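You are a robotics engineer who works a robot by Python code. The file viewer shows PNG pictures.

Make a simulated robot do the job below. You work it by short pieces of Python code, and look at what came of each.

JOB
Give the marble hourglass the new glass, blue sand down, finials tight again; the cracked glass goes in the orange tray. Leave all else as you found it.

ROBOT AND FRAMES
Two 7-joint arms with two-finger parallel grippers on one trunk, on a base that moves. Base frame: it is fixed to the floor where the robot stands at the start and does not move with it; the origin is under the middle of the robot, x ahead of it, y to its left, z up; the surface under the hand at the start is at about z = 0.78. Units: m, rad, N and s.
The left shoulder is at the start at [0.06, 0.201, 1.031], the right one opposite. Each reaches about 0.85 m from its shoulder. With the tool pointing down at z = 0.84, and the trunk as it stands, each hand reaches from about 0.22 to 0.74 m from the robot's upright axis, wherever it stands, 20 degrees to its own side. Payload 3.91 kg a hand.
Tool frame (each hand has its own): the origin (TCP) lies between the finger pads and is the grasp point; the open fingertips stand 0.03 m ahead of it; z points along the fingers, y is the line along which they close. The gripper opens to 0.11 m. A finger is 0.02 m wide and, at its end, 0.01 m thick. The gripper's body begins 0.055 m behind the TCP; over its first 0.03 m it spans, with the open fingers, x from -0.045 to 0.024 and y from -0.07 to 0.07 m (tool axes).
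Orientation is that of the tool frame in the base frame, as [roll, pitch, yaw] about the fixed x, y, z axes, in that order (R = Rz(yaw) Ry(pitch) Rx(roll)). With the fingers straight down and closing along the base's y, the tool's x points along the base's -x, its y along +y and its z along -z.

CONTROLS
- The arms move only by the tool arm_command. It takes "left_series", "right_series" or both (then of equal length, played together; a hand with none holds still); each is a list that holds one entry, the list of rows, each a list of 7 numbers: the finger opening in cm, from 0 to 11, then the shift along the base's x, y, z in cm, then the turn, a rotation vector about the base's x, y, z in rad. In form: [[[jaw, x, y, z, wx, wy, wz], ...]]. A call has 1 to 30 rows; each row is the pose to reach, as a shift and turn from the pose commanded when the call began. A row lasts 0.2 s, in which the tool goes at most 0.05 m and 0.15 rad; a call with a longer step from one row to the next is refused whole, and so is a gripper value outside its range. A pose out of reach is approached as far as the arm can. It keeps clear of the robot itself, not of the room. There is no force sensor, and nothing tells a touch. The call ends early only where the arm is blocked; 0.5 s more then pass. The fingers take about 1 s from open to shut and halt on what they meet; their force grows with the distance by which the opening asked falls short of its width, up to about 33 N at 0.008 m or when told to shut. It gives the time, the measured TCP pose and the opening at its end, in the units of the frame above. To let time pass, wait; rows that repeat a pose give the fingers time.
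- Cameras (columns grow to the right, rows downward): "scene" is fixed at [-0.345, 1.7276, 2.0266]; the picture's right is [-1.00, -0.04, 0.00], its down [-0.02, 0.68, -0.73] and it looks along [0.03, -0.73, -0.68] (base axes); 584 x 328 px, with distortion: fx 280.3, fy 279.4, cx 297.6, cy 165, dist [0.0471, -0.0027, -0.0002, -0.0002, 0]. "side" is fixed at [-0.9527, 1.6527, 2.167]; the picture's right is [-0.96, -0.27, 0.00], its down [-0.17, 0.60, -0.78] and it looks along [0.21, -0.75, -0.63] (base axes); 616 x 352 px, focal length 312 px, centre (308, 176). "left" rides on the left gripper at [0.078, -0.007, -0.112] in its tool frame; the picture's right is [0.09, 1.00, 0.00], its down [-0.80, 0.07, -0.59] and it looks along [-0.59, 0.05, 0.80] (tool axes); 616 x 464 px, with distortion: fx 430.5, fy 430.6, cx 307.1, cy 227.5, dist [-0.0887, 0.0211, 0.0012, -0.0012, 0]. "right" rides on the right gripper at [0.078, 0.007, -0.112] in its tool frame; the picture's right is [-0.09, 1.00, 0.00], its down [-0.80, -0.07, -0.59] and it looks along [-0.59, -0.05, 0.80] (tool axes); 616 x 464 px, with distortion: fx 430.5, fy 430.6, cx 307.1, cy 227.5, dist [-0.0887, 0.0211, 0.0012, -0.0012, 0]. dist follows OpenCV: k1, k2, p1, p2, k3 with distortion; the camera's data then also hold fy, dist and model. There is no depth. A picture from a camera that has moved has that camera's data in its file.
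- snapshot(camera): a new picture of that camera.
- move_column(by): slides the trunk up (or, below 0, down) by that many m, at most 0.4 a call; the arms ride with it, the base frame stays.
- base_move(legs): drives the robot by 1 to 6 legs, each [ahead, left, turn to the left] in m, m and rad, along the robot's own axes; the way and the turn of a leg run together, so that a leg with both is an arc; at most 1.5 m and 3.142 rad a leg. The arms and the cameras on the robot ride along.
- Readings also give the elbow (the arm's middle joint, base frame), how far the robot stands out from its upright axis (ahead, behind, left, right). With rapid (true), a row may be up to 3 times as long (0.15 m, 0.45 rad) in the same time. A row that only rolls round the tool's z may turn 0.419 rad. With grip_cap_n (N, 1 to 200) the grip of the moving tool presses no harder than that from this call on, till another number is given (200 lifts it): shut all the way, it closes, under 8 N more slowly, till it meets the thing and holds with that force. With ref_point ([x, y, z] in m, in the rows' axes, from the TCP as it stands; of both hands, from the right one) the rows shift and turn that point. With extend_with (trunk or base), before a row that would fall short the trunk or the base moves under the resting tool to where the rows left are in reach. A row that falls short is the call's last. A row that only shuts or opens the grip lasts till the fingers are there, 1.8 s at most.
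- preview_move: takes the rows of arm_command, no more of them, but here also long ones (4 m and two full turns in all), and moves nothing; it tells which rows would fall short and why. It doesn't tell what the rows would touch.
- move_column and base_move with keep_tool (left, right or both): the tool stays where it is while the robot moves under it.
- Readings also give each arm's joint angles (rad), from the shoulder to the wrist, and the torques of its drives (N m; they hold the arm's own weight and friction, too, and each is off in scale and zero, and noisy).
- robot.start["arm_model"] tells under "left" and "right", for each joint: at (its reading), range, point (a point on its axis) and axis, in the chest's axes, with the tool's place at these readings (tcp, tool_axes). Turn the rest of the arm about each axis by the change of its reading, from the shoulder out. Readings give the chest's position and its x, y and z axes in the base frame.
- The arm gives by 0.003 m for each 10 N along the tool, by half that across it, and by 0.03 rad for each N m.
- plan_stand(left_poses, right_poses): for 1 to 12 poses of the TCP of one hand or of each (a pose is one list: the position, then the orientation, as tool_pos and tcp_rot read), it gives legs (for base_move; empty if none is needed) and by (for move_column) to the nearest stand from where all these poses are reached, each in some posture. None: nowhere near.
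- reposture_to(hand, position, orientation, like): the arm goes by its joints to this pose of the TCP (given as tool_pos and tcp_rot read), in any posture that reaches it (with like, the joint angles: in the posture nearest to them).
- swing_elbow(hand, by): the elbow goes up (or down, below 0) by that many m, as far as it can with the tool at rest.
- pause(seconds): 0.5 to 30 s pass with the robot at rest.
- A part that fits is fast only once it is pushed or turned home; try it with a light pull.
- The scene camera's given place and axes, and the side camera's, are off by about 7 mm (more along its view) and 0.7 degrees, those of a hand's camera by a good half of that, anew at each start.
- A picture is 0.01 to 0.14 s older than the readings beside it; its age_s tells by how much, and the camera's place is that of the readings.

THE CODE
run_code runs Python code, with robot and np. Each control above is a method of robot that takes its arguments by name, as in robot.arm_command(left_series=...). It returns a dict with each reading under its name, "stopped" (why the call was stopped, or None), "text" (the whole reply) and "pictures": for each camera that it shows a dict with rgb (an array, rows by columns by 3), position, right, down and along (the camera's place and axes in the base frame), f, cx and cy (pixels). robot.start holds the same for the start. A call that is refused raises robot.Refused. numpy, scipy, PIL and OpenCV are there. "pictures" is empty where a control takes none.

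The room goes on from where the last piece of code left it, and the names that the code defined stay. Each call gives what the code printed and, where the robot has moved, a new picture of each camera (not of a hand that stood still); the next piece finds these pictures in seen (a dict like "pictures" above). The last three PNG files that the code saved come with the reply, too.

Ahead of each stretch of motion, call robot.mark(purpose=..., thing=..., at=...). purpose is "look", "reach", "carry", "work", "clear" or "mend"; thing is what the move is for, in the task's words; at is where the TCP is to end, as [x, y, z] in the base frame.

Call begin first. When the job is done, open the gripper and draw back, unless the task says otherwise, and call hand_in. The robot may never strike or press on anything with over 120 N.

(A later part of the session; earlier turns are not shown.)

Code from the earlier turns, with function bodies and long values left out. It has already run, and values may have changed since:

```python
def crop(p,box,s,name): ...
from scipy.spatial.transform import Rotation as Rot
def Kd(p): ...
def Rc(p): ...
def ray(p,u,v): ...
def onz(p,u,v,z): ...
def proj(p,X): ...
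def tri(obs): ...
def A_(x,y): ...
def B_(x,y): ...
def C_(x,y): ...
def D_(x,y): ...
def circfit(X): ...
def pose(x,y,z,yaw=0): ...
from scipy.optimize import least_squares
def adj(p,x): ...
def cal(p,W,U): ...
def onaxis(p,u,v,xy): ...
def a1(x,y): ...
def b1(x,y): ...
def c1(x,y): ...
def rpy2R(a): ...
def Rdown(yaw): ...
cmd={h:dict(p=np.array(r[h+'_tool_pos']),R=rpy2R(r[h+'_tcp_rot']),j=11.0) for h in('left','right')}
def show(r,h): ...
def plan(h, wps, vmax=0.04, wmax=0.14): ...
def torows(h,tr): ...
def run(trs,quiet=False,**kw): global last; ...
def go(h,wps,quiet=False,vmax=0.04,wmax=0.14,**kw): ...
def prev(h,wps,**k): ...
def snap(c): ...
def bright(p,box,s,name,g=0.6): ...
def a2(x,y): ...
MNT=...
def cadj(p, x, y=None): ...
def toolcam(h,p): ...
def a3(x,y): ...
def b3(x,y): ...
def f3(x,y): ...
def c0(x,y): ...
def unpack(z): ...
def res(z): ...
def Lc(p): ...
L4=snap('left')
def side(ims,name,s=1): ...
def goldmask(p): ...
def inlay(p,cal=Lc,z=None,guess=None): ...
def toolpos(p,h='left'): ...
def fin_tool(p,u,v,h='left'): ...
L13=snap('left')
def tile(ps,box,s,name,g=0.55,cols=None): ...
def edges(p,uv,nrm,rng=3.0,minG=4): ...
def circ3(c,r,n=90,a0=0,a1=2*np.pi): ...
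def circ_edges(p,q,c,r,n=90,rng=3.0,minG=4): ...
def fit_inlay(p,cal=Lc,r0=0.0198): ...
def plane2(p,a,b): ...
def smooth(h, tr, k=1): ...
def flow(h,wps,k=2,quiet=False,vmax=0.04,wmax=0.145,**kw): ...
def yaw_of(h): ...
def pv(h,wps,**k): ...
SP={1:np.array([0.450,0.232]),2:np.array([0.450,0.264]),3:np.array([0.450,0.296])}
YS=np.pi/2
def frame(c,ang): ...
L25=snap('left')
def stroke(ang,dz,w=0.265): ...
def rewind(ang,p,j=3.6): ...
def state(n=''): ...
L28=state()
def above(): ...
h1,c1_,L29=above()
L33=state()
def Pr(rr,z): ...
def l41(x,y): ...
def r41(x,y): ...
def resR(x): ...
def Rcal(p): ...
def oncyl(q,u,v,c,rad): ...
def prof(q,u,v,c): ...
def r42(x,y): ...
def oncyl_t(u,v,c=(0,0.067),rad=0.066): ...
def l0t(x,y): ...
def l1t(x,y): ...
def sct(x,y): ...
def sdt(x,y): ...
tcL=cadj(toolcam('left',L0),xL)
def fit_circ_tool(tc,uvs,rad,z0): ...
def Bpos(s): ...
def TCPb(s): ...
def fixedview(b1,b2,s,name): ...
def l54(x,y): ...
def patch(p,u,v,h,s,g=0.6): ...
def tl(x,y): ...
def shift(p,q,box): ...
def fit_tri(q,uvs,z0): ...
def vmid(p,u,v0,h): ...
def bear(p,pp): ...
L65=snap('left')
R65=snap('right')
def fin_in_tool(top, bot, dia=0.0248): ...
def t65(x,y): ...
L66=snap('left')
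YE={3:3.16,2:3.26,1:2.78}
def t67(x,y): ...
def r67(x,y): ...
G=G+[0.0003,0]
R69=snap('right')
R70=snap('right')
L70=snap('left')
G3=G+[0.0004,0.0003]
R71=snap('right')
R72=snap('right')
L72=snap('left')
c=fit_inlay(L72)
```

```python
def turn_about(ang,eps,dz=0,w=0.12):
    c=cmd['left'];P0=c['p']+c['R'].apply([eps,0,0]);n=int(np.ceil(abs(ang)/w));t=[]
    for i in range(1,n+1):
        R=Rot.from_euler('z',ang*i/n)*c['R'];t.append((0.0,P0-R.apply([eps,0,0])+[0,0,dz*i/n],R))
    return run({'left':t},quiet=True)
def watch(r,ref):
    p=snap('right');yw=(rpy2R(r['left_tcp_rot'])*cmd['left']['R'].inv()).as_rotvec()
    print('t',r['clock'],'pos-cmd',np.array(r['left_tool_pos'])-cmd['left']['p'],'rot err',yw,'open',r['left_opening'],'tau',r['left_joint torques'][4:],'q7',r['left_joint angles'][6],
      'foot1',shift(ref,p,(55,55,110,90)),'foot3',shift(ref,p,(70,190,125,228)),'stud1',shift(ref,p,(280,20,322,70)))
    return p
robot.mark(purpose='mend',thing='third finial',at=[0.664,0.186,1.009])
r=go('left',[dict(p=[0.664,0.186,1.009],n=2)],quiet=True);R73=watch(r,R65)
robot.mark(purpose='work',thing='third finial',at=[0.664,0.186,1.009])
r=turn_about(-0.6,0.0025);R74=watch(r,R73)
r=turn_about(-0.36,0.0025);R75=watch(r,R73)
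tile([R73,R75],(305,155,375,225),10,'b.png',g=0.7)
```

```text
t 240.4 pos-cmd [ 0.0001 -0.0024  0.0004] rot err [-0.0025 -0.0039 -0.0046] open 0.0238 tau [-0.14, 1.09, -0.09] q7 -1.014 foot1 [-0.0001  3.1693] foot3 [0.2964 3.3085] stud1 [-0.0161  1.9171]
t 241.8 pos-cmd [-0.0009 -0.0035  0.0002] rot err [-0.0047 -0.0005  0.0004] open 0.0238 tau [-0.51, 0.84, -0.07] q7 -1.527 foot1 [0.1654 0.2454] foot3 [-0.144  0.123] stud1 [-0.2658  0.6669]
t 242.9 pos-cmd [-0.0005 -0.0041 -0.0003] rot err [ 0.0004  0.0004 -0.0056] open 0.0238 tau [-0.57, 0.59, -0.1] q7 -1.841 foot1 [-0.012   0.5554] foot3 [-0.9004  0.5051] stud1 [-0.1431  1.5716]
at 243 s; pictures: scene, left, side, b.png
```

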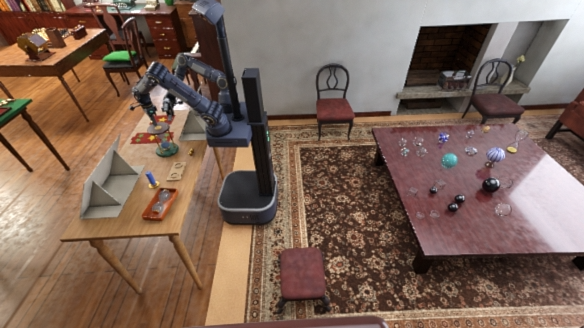

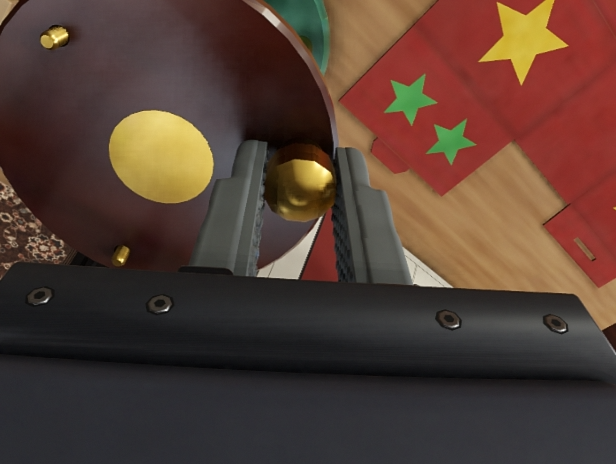

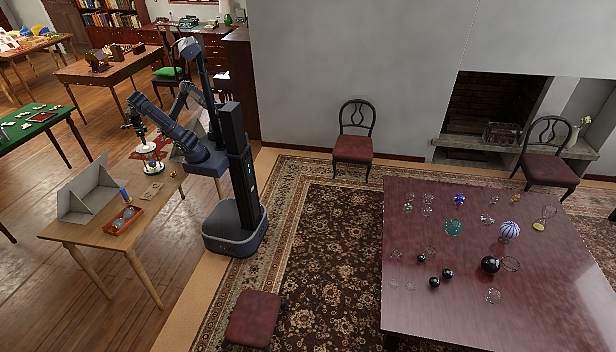

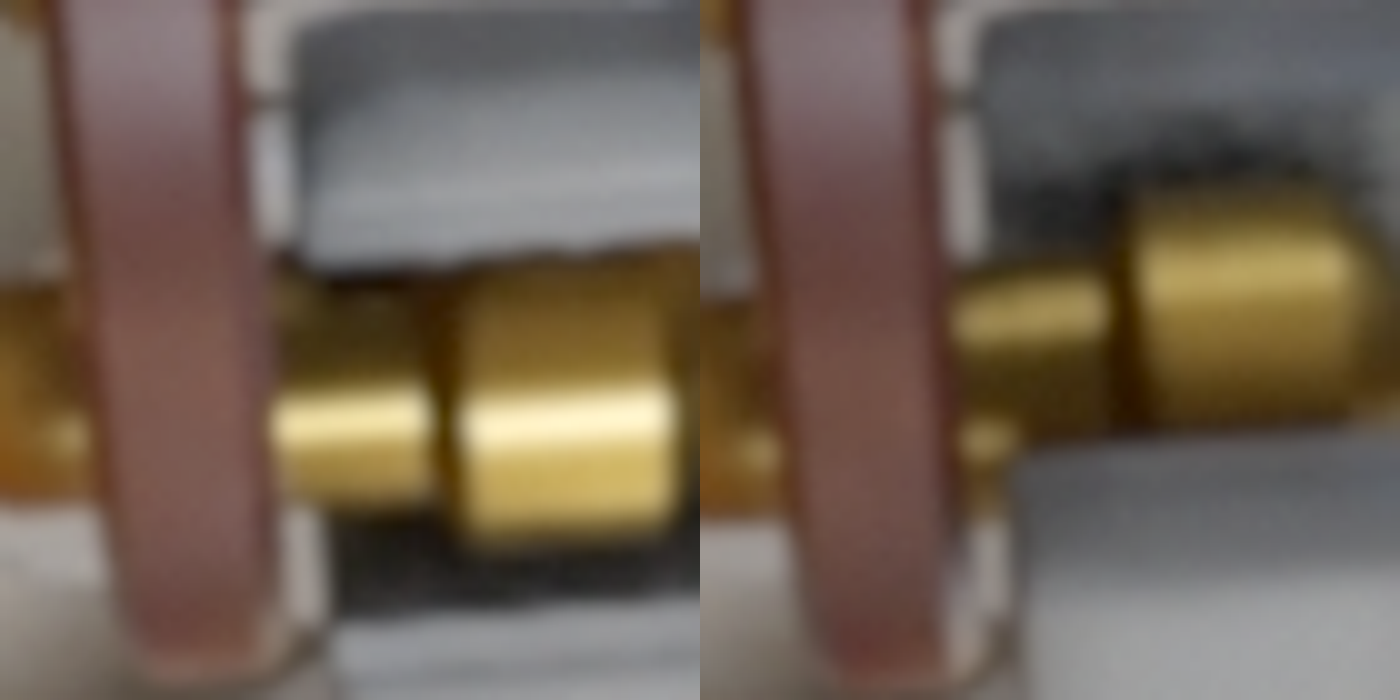

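```python
def fangle(eps=0.0025):
    p=snap('left');q=Lc(p);cc,rr,sd_=inlay(p);Rt=Rc(p).T@MNT['left'][1];f=toolpos(p)+Rt@[eps,0,0]
    return np.degrees(np.arctan2(*(f[:2]-cc)[[1,0]])),cc,rr
CEN=np.array([0.623,0.2225]);a0=fangle();print(a0)
for i in range(5):
    r=turn_about(-0.2,0.0025,w=0.1);watch(r,R75);a=fangle();print('   frame',a)
    if abs(r['left_joint torques'][6])>0.25 or a[0]<a0[0]-1.5:break
```

```text
(np.float64(-42.349901383815315), array([0.6236, 0.2213]), np.float64(0.01952))
t 243.6 pos-cmd [ 0.0002 -0.0023  0.0003] rot err [-0.0019  0.      0.0034] open 0.0238 tau [-0.3, 0.92, -0.15] q7 -2.011 foot1 [ 0.0516 -0.2191] foot3 [ 0.188 -0.137] stud1 [ 0.1275 -0.6481]
   frame (np.float64(-42.28694096538757), array([0.6237, 0.222 ]), np.float64(0.01956))
t 244.2 pos-cmd [ 0.0001 -0.0023  0.0003] rot err [ 0.0025 -0.0023  0.0074] open 0.0238 tau [-0.36, 0.85, -0.24] q7 -2.183 foot1 [-0.0531 -0.283 ] foot3 [ 0.207  -0.2514] stud1 [-0.7014 -0.5604]
   frame (np.float64(-42.52544736822227), array([0.6235, 0.2212]), np.float64(0.01952))
t 245.1 pos-cmd [-0.0006 -0.0035  0.0003] rot err [-0.0038 -0.0056  0.0064] open 0.0238 tau [-0.51, 0.34, -0.32] q7 -2.361 foot1 [ 0.0105 -0.0352] foot3 [-0.0555  0.0291] stud1 [-0.0814 -0.0689]
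   frame (np.float64(-44.67757598909492), array([0.6254, 0.2216]), np.float64(0.01873))
at 245 s; pictures: scene, left, side
```

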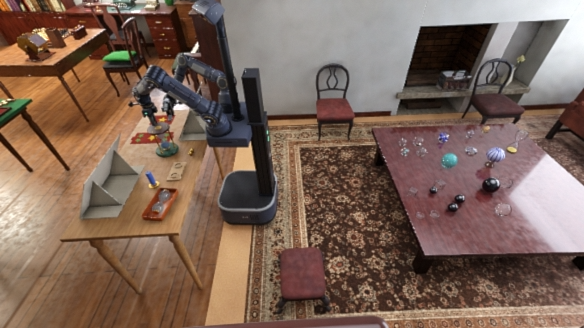

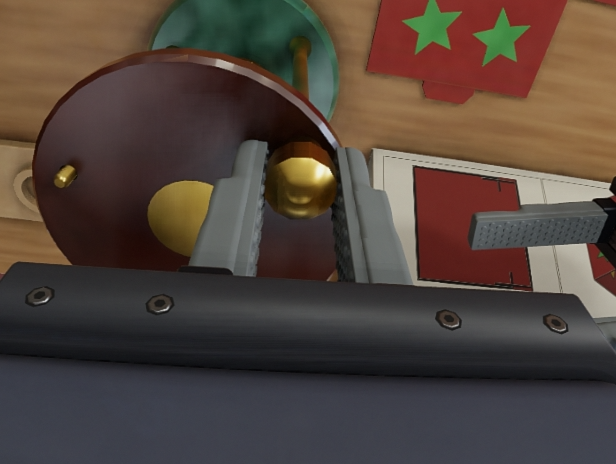

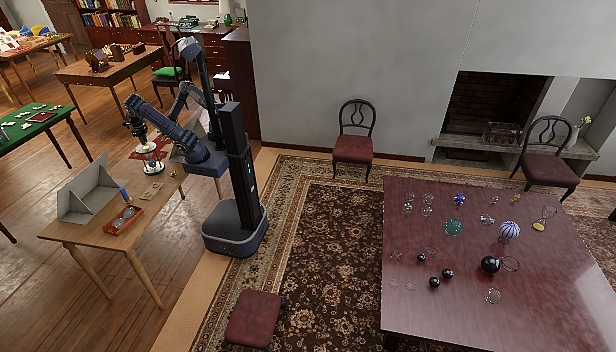

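```python
La=snap('left');Ra=snap('right')
r=turn_about(-0.18,0.0025,w=0.09);Rb=watch(r,Ra);Lb=snap('left')
tile([L72,La,Lb],(250,110,350,235),4.5,'a.png')
tile([Ra,Rb],(0,10,380,260),1.85,'b.png',g=0.8)
def stud_at(p,uv,z=0.9825): return onz(Lc(p),*uv,z)
side([La['rgb'][:280,:400],Lb['rgb'][:280,:400]],'c.png',1.8)
```

```text
t 245.9 pos-cmd [-0.0009 -0.0037 -0.0002] rot err [-0.0015  0.0021  0.0044] open 0.0239 tau [-0.59, 0.72, -0.25] q7 -2.527 foot1 [ 0.0613 -0.3416] foot3 [ 0.2795 -0.3526] stud1 [ 0.1583 -0.2969]
at 246 s; pictures: scene, left, side, a.png, b.png, c.png
```

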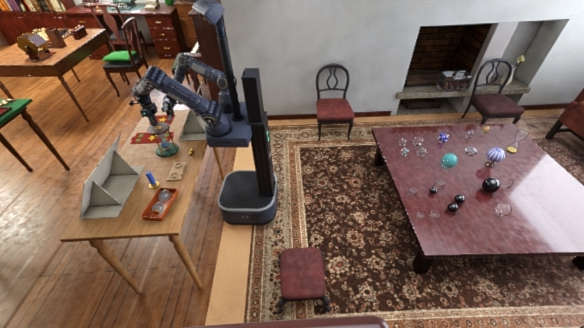

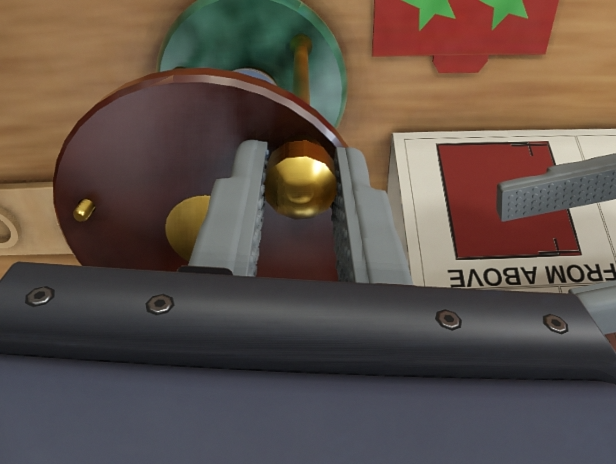

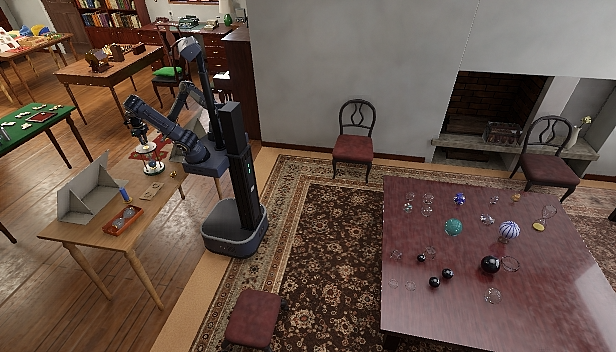

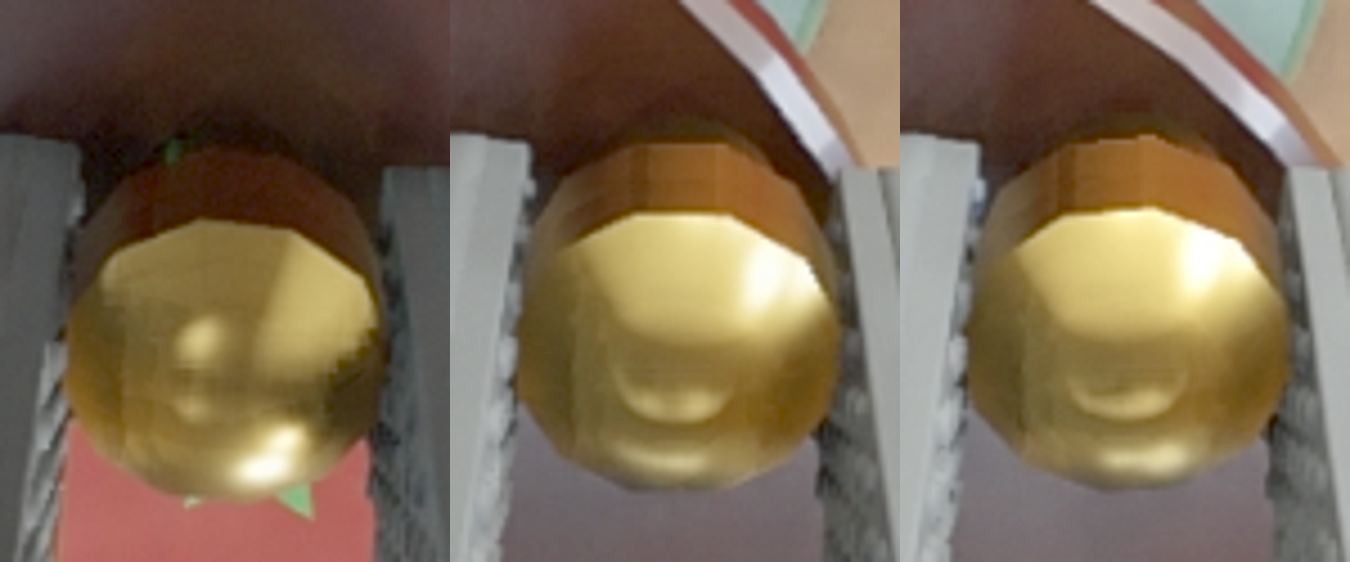

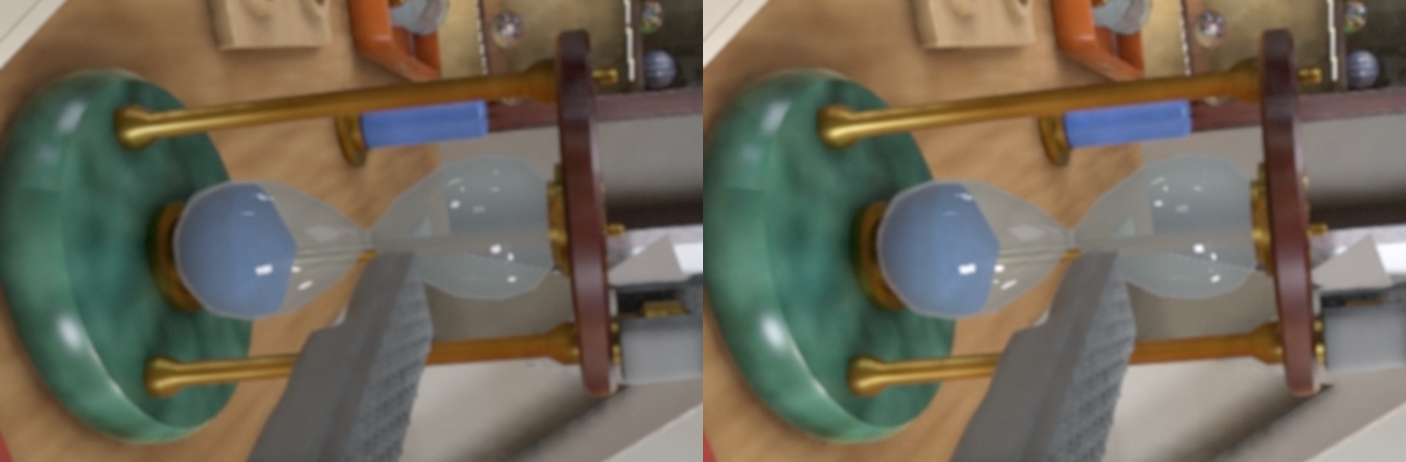

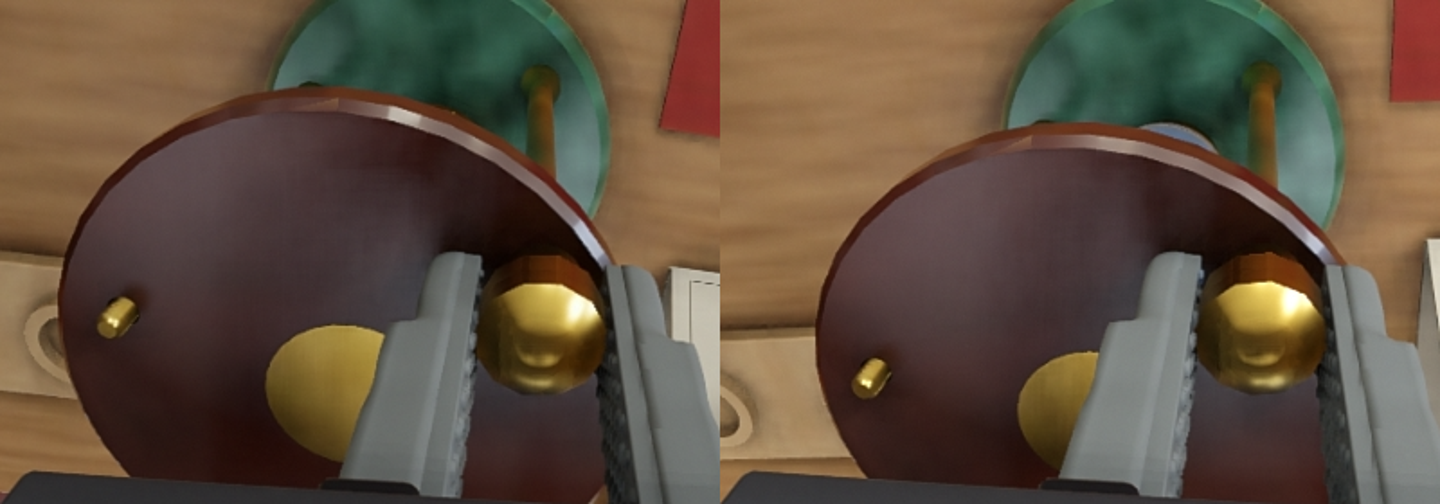

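```python
def fin_xy(p,zr,c0=(0,0),rad=0.01222):
    c=np.array(c0,float)
    for rng in(7,3.5,2.5):
        a=np.radians(np.linspace(115,245,27));X=np.c_[c[0]+rad*np.cos(a),c[1]+rad*np.sin(a),np.full(27,zr)]
        uv=proj(tcL,X);nr=uv-proj(tcL,[[*c,zr]]);nr/=np.linalg.norm(nr,axis=1)[:,None]
        e,ok=edges(p,uv,nr,rng,5);Y=np.array([onz(tcL,u,v,zr)[:2] for u,v in e[ok]])
        s=least_squares(lambda c:(np.linalg.norm(Y-c,axis=1)-rad)/2e-4,c,loss='cauchy',x_scale=1e-3);c=s.x
    return c,int(ok.sum()),round(float(np.median(np.abs(s.fun))),2)
for n,p,z in[('L4',L4,0.0105),('L25',L25,0.0107),('L33',L33,0.0095),('L13',L13,0.012),('L70',L70,0.0113),('L72',L72,0.0117),('L66',L66,0.0113),('L65',L65,0.0488)]:print(n,fin_xy(p,z))
p0=cmd['left']['p'].copy();y0=yaw_of('left');y0=y0 if y0<0 else y0-2*np.pi;print(y0)
robot.mark(purpose='clear',thing='third finial',at=list(p0+[0,0,0.04]))
r=go('left',[dict(j=3.8),dict(p=p0+[0,0,0.04],n=2)])
L76=snap('left');R76=snap('right')
robot.mark(purpose='reach',thing='second finial',at=[*SP[2],0.812])
wps=[dict(p=[0.58,0.215,1.07],dyaw=1.5),dict(p=[0.465,0.255,1.04],dyaw=1.7),dict(p=[0.451,0.262,0.92],dyaw=YS-y0-3.2),dict(p=[*SP[2],0.86]),dict(p=[*SP[2],0.835])]
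r=flow('left',wps,k=1,wmax=0.3,rapid=True)
L77=snap('left');print(fin_xy(L77,0.0113+0.835-0.8125))
bright(R76,(280,20,440,240),4,'b.png',0.7)
```

```text
L4 (array([ 0.0006, -0.    ]), 27, 0.57)
L25 (array([ 0.0007, -0.    ]), 26, 0.63)
L33 (array([ 0.0001, -0.0001]), 26, 0.7)
L13 (array([ 0.0005, -0.    ]), 24, 0.47)
L70 (array([0.0011, 0.0001]), 27, 0.37)
L72 (array([0.0015, 0.0002]), 20, 0.51)
L66 (array([0.0017, 0.0002]), 25, 0.56)
L65 (array([-0.0013, -0.0011]), 27, 0.46)
-3.179999999999999
left t 247.4 pos [0.6594 0.1879 1.0494] rot [ 3.14   0.002 -0.036] open 0.0376 stopped None
   q [-0.091  0.639  0.283  1.58  -0.562  1.119 -2.557] tau [ -5.56 -15.87   2.78  -5.04   0.03   0.01  -0.03]
left t 252.1 pos [0.4473 0.2604 0.833 ] rot [-3.141  0.001 -1.573] open 0.0376 stopped None
   q [-0.342  0.93  -0.436  2.393  0.038 -0.126  1.597] tau [ -4.34 -12.3   -0.61   0.83  -0.11   0.03  -0.05]
(array([-0.0019, -0.002 ]), 25, 0.47)
at 252 s; pictures: scene, left, side, b.png
```

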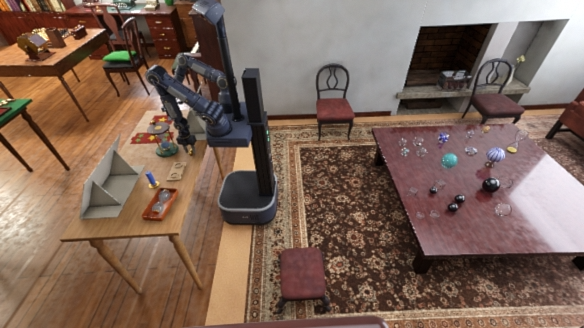

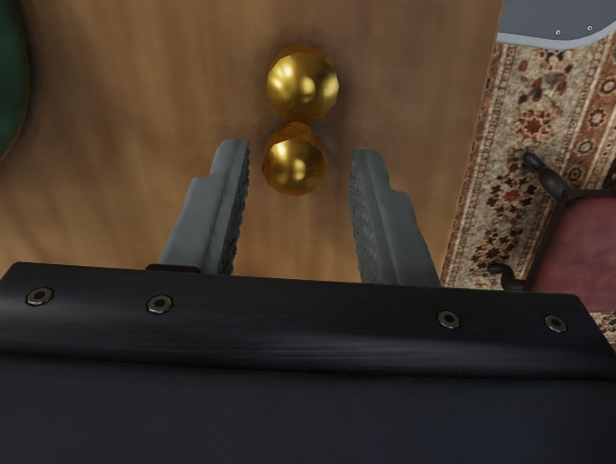

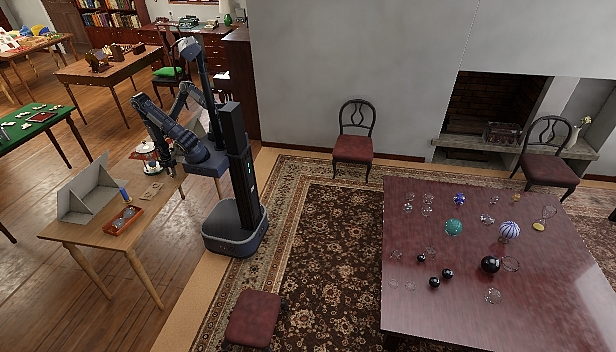

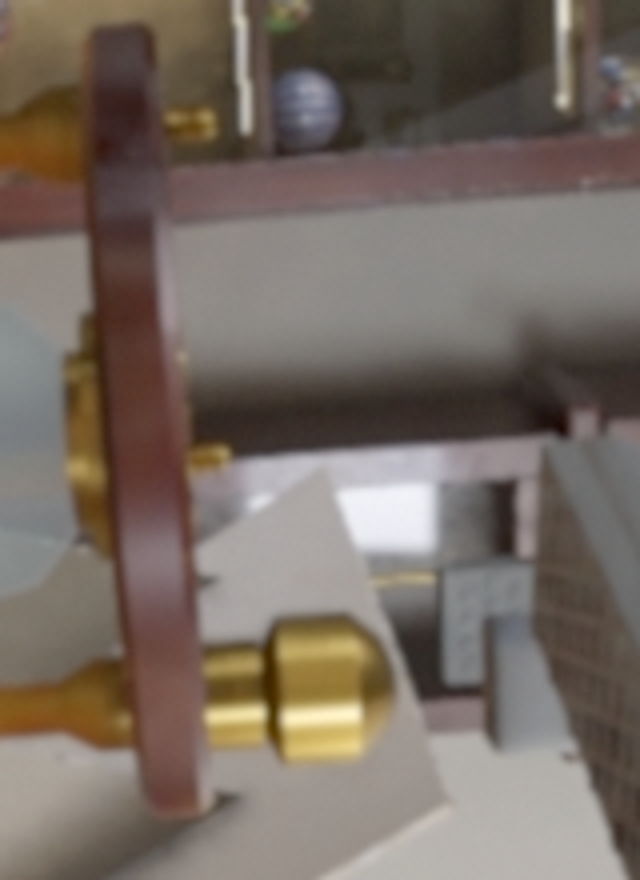

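```python
def centre_and_grip(zr,tol=0.0007):
    p=snap('left');c,n,e=fin_xy(p,zr);print('  off-centre',c,n,e)
    wp=[]
    if n>=15 and e<1.2 and tol<np.linalg.norm(c)<0.005: wp=[dict(p=cmd['left']['p']+cmd['left']['R'].apply([c[0],c[1],0])*[1,1,0])]
    r=go('left',wp+[dict(j=0)],quiet=True);p=snap('left');c,n,e=fin_xy(p,zr);print('  gripped',c,n,e,r['left_opening'],cmd['left']['p']);return c,p
p=cmd['left']['p']+cmd['left']['R'].apply([-0.0007,-0.002,0]);p[2]=0.8122
r=go('left',[dict(p=p,n=3)])
e2,L78=centre_and_grip(0.0112)
CEN=np.array([0.6237,0.2220]);F=frame(CEN,np.radians(197.4));print(F)
G=F[2]+[0.0013,0.0018];p=cmd['left']['p'].copy()
robot.mark(purpose='carry',thing='second finial',at=[*G,1.012])
wps=[dict(p=p+[0,0,0.04],n=2),dict(p=[0.452,0.266,0.99]),dict(p=[0.48,0.268,1.06],dyaw=0.4),dict(p=[*G,1.06],dyaw=YE[2]-YS-0.4-0.14),dict(p=[*G,1.05],dyaw=0.14)]
r=flow('left',wps,k=1)
L79=snap('left');R79=snap('right')
bright(L79,(230,60,370,240),5,'a.png',0.7);bright(R79,(290,90,420,180),8,'b.png',0.7)
```

```text
left t 253.8 pos [0.4515 0.263  0.811 ] rot [ 3.141  0.001 -1.573] open 0.0376 stopped None
   q [-0.284  1.011 -0.41   2.347  0.035 -0.173  1.588] tau [ -4.04 -12.1   -0.43   0.75  -0.01  -0.09  -0.04]
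  off-centre [0.0003 0.0025] 26 0.62
  gripped [-0.  0.] 25 0.41 0.0237 [0.4495 0.2644 0.8122]
{1: array([0.5734, 0.2062]), 2: array([0.6352, 0.2734]), 3: array([0.6625, 0.1863])}
left t 259.4 pos [0.6365 0.2724 1.0482] rot [-3.137 -0.002  0.117] open 0.0237 stopped None
   q [-0.887  0.803 -1.178  1.714  0.447  1.025  2.904] tau [ -4.82 -11.56  -3.37  -4.75  -0.11  -0.01  -0.06]
at 259 s; pictures: scene, left, side, a.png, b.png
```

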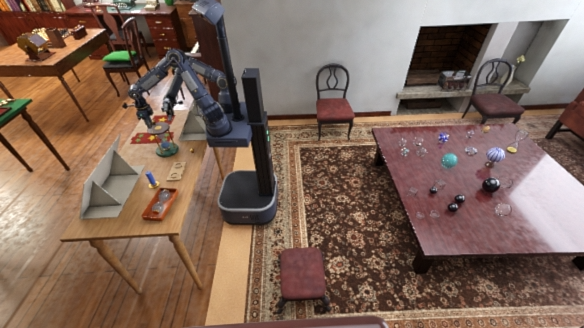

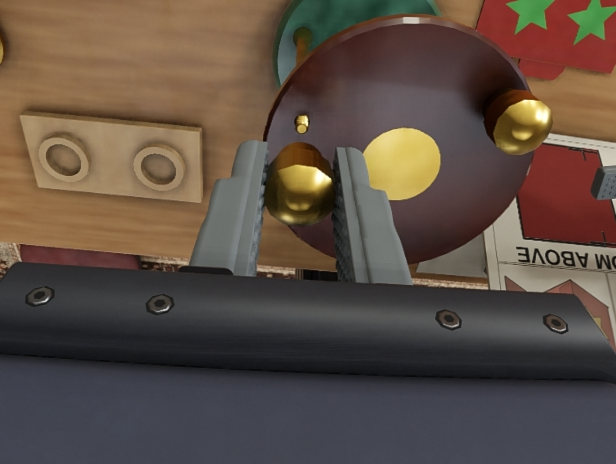

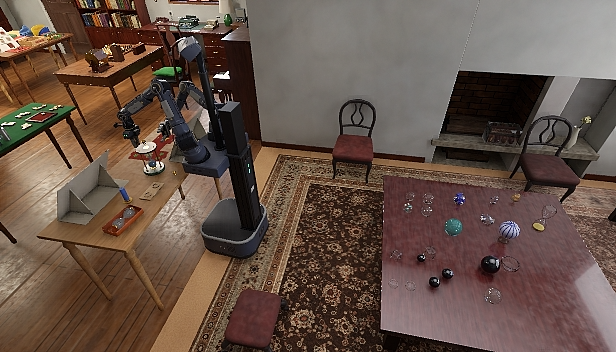

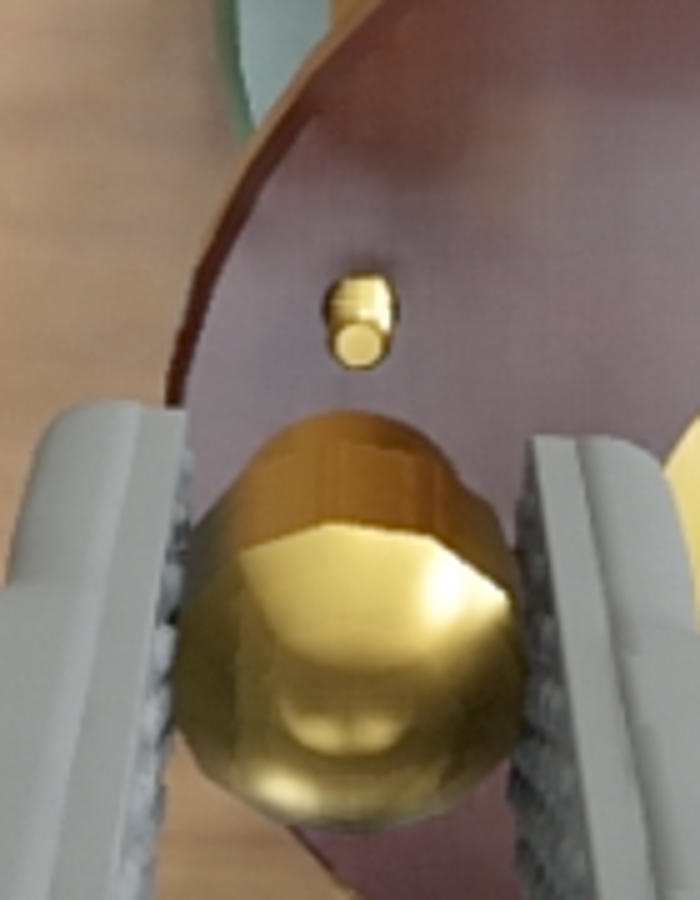

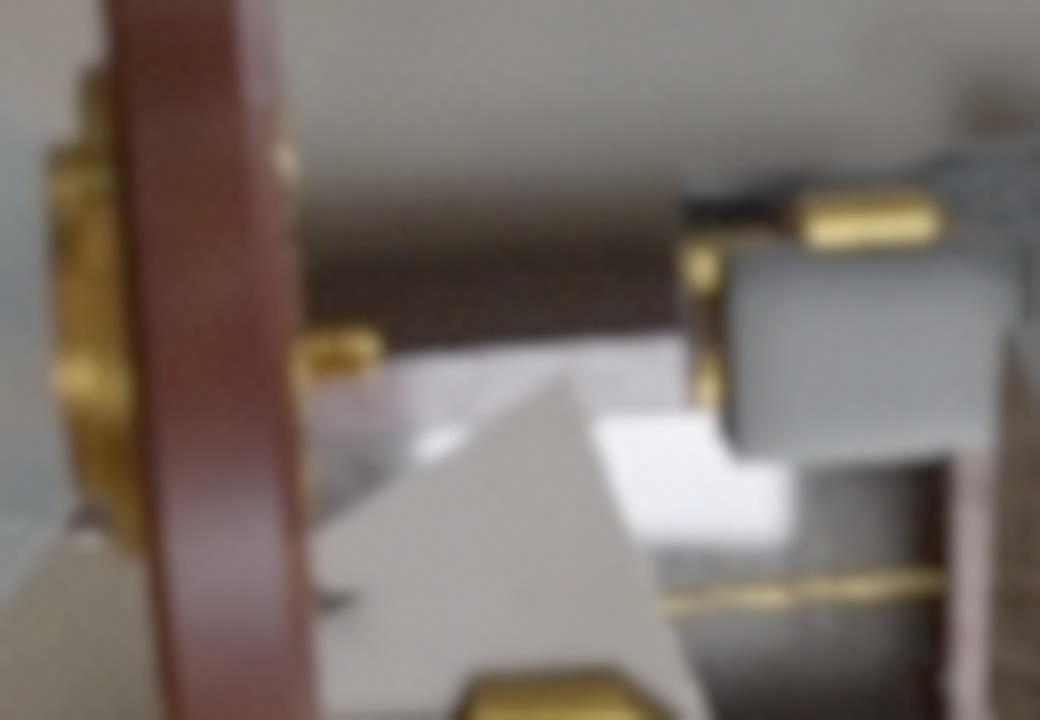

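```python
c=fit_inlay(L79);print(c,'tcp above plate',Lc(L79)['position'][2]-c[0][2]-0.1118)
def r79(x,y):return(290+x/8-.5,90+y/8-.5)
q=Rcal(R79);a=onaxis(q,*r79(386,350),F[2]);b=onaxis(q,*r79(688,326),F[2]);print(a,b,b-a)
v=onz(tcL,*t67(358,346),0.035+(b-a)[2]);print(v)
dv=cmd['left']['R'].apply([v[0]-e2[0],v[1]-e2[1],0]);print(dv)
G=G+dv[:2]
r=go('left',[dict(p=[*G,1.030],n=2),dict(p=[*G,1.0215],n=2)])
R80=snap('right');L80=snap('left')
bright(R80,(310,105,380,165),12,'b.png',0.7)
```

```text
(array([0.6182, 0.2141, 0.9559]), 71, np.float64(5.5806089235586525)) tcp above plate 0.08977872329319771
[0.635  0.2735 0.985 ] [0.635  0.2735 1.0159] [ 0.0001 -0.      0.0309]
[0.0006 0.0004 0.0659]
[ 0.0007 -0.0003  0.    ]
left t 260.7 pos [0.6369 0.2721 1.0208] rot [-3.137 -0.002  0.117] open 0.0237 stopped None
   q [-0.859  0.876 -1.178  1.738  0.539  0.974  2.836] tau [ -5.05 -11.55  -3.47  -4.39   0.02  -0.19  -0.01]
at 261 s; pictures: scene, left, side, b.png
```

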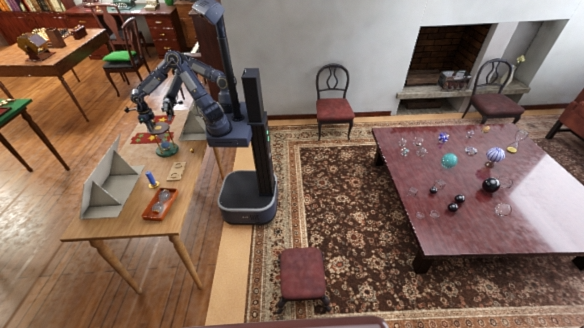

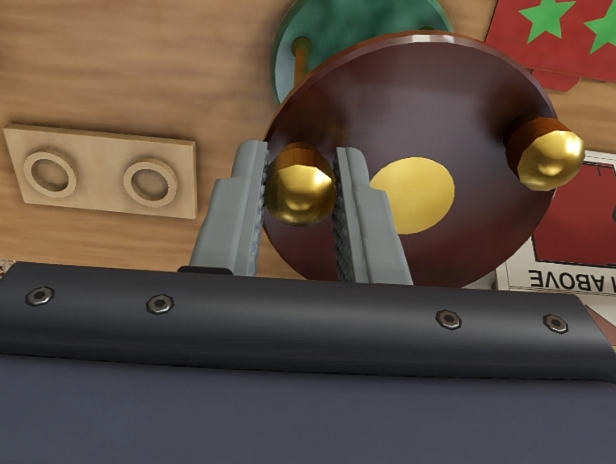

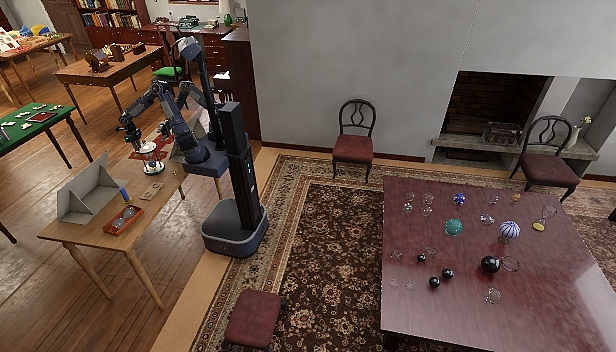

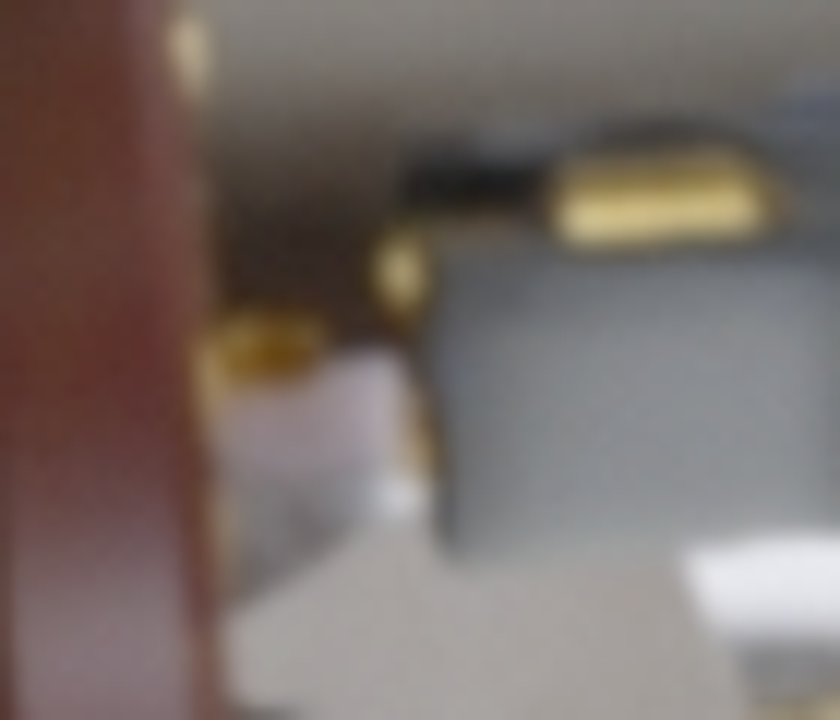

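```python
for n,p in(('L28',L28),('L29',L29),('L80',L80)):
    c=fit_inlay(p);d=toolpos(p)-c[0];print(n,c,d,np.linalg.norm(d[:2]))
G=G+[-0.0007,0]
r=go('left',[dict(p=[*G,1.0125],n=5)])
R81=snap('right');L81=snap('left');c=fit_inlay(L81);d=toolpos(L81)-c[0];print(c,d,np.linalg.norm(d[:2]))
tile([R80,R81],(310,105,370,165),11,'b.png',g=0.7)
```

```text
L28 (array([0.6216, 0.2226, 0.9717]), 86, np.float64(1.8186767997397655)) [0.0118 0.0512 0.0392] 0.05251179881143703
L29 (array([0.6215, 0.2229, 0.9728]), 89, np.float64(2.394232868595156)) [0.0117 0.0506 0.0443] 0.05189306430204546
L80 (array([0.6239, 0.2198, 0.9726]), 74, np.float64(1.5535227356331582)) [0.0127 0.0515 0.0463] 0.05300801519960067
left t 262.1 pos [0.6367 0.2724 1.01  ] rot [-3.139 -0.002  0.117] open 0.0237 stopped None
   q [-0.845  0.885 -1.162  1.752  0.553  0.948  2.824] tau [ -5.51 -12.26  -2.41  -3.97   0.13   0.37  -0.07]
(array([0.6237, 0.2225, 0.9724]), 85, np.float64(1.3769719101424216)) [0.0115 0.0513 0.0365] 0.052567174587992135
at 262 s; pictures: scene, left, side, b.png
```

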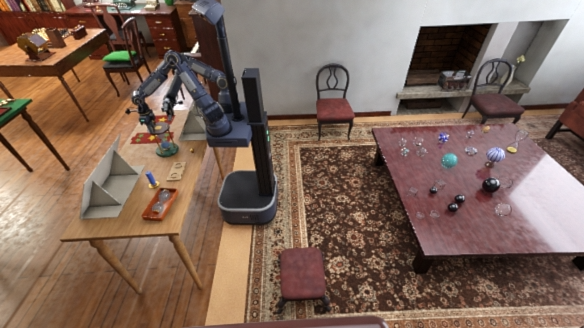

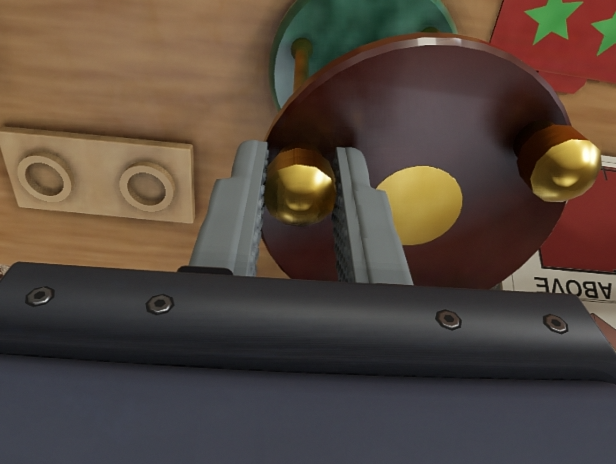

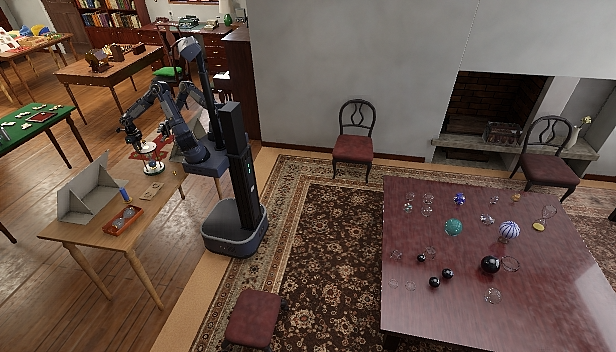

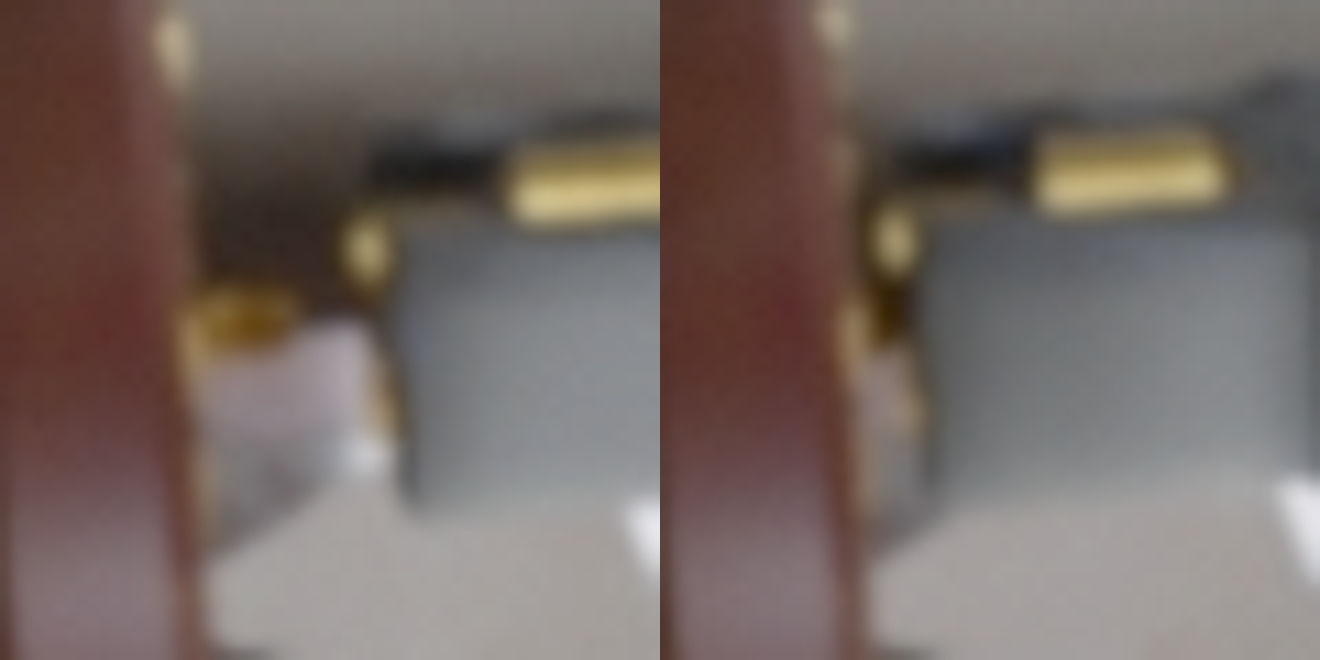

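```python
robot.mark(purpose='work',thing='second finial',at=[*G,1.008])
r=go('left',[dict(p=[*G,1.011])],quiet=True);state('pressed')
r=stroke(-6.6,-0.001);L82=state('stroke 1');R82=watch(r,R76)
tile([R81,R82],(310,105,370,165),11,'b.png',g=0.7)
```

```text
pressed inlay [0.6236 0.2224 0.9722] 86 tcp [0.6351 0.2737 1.0089] cam above plate 0.1488 cmd [0.6365 0.2749 1.011 ]
left t 268.0 pos [0.6349 0.2748 1.0099] rot [-3.141  0.001 -0.2  ] open 0.0237 stopped None
   q [ 0.216  0.572  0.398  1.752 -0.682  1.005 -2.798] tau [ -4.19 -13.6    3.25  -4.85  -0.28  -0.48  -0.06]
stroke 1 inlay [0.6243 0.2231 0.973 ] 113 tcp [0.6352 0.2748 1.0084] cam above plate 0.1475 cmd [0.6365 0.2749 1.01  ]
t 268.0 pos-cmd [-0.0016 -0.0001 -0.0001] rot err [ 0.0008  0.0009 -0.0016] open 0.0237 tau [-0.28, -0.48, -0.06] q7 -2.798 foot1 [-0.4589 -0.3547] foot3 [ 0.7573 -0.3608] stud1 [-4.6673 -0.1921]
at 268 s; pictures: scene, left, side, b.png
```

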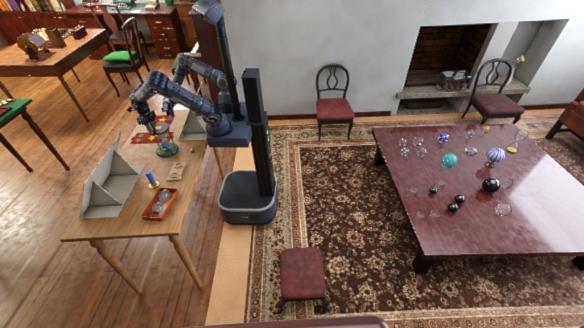

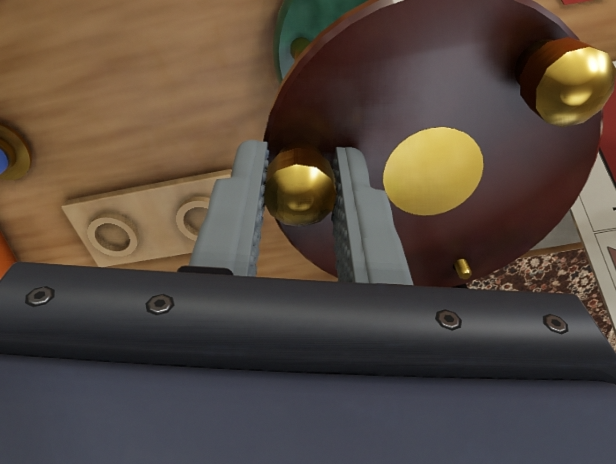

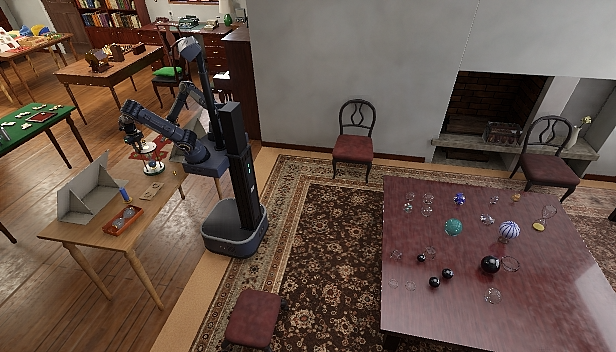

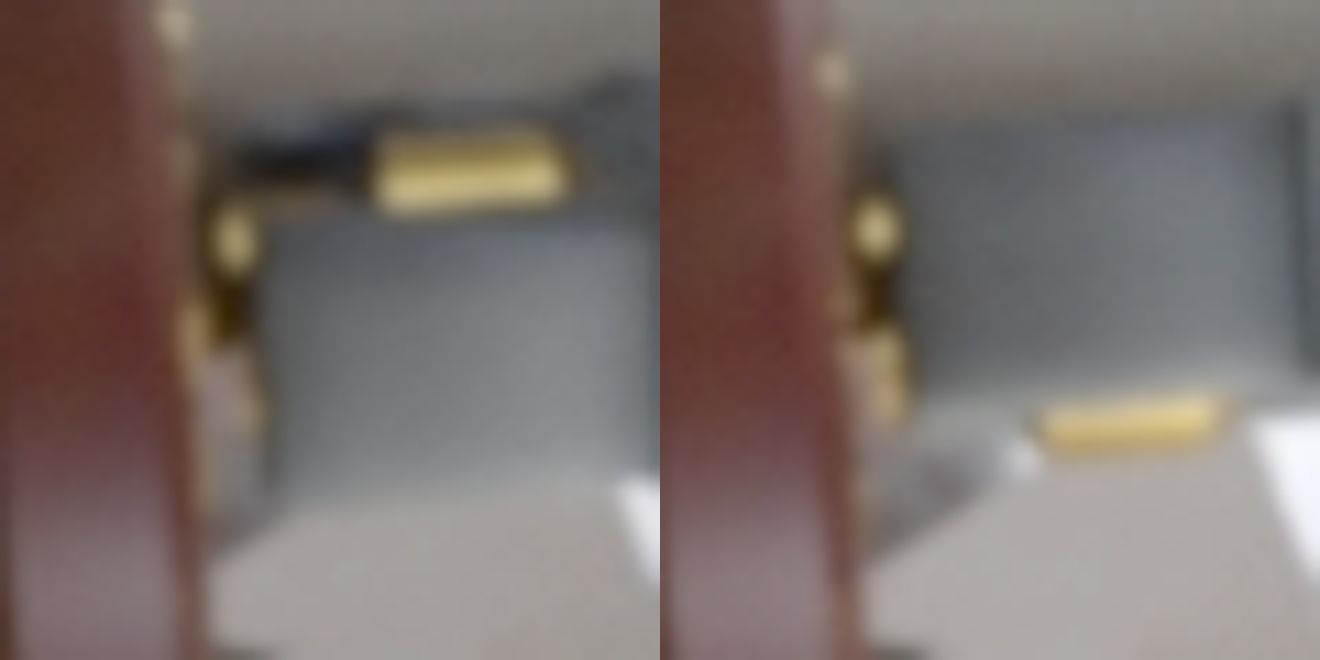

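```python
def regrip(ang,z,gap):
    p=cmd['left']['p'].copy();p[2]=z
    go('left',[dict(j=3.6),dict(p=p,dyaw=0.14),dict(dyaw=ang-0.14,w=0.41)],quiet=True)
    return centre_and_grip(z-0.976-0.0238-gap)
e2,_=regrip(6.6,1.0118,0.002)
r=stroke(-6.6,-0.001);state('stroke 2');watch(r,R76)
e2,Lg=regrip(6.6,1.0108,0.001)
r=go('left',[dict(p=cmd['left']['p']+[0,0,-0.001],dyaw=-0.13),dict(dyaw=-5.37,w=0.265),dict(dyaw=-0.7,w=0.12)]);La=state('stroke 3');Ra=watch(r,R76)
tile([Lg,La],(250,110,350,235),4.5,'a.png');tile([R82,Ra],(310,105,370,165),11,'b.png',g=0.7)
```

```text
off-centre [ 0.0007 -0.0004] 19 0.51
  gripped [0.0019 0.0009] 18 0.47 0.0234 [0.6371 0.2754 1.0118]
left t 279.0 pos [0.637  0.2743 1.0104] rot [ 3.141  0.002 -0.199] open 0.0234 stopped None
   q [ 0.237  0.579  0.428  1.749 -0.696  1.016 -2.789] tau [ -4.5  -14.93   2.78  -3.76  -0.04   0.38  -0.03]
stroke 2 inlay [0.6238 0.2226 0.9715] 113 tcp [0.6362 0.2741 1.007 ] cam above plate 0.1474 cmd [0.6371 0.2754 1.0108]
t 279.0 pos-cmd [-0.0001 -0.0011 -0.0004] rot err [-0.0002  0.0021 -0.0006] open 0.0234 tau [-0.04, 0.38, -0.03] q7 -2.789 foot1 [-0.3416 -0.6921] foot3 [ 1.1672 -0.8115] stud1 [ 0.1046 -0.9649]
  off-centre [ 0.0005 -0.0008] 18 0.45
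  gripped [0.0005 0.0002] 18 0.73 0.0239 [0.6375 0.2763 1.0108]
left t 290.5 pos [0.637  0.2744 1.0086] rot [ 3.139 -0.001  0.205] open 0.0239 stopped None
   q [ 0.182  0.565  0.347  1.749 -0.651  0.988 -2.419] tau [ -3.51 -14.48   2.06  -3.44  -0.21   0.44  -0.29]
stroke 3 inlay [0.6248 0.2224 0.9729] 61 tcp [0.6377 0.2744 1.0081] cam above plate 0.1472 cmd [0.6375 0.2763 1.0098]
t 290.5 pos-cmd [-0.0005 -0.0019 -0.0012] rot err [-0.0023 -0.0015  0.0034] open 0.0239 tau [-0.21, 0.44, -0.29] q7 -2.419 foot1 [-0.344  -0.6412] foot3 [ 0.9843 -0.7881] stud1 [-0.1643 -0.6607]
at 290 s; pictures: scene, left, side, a.png, b.png
```

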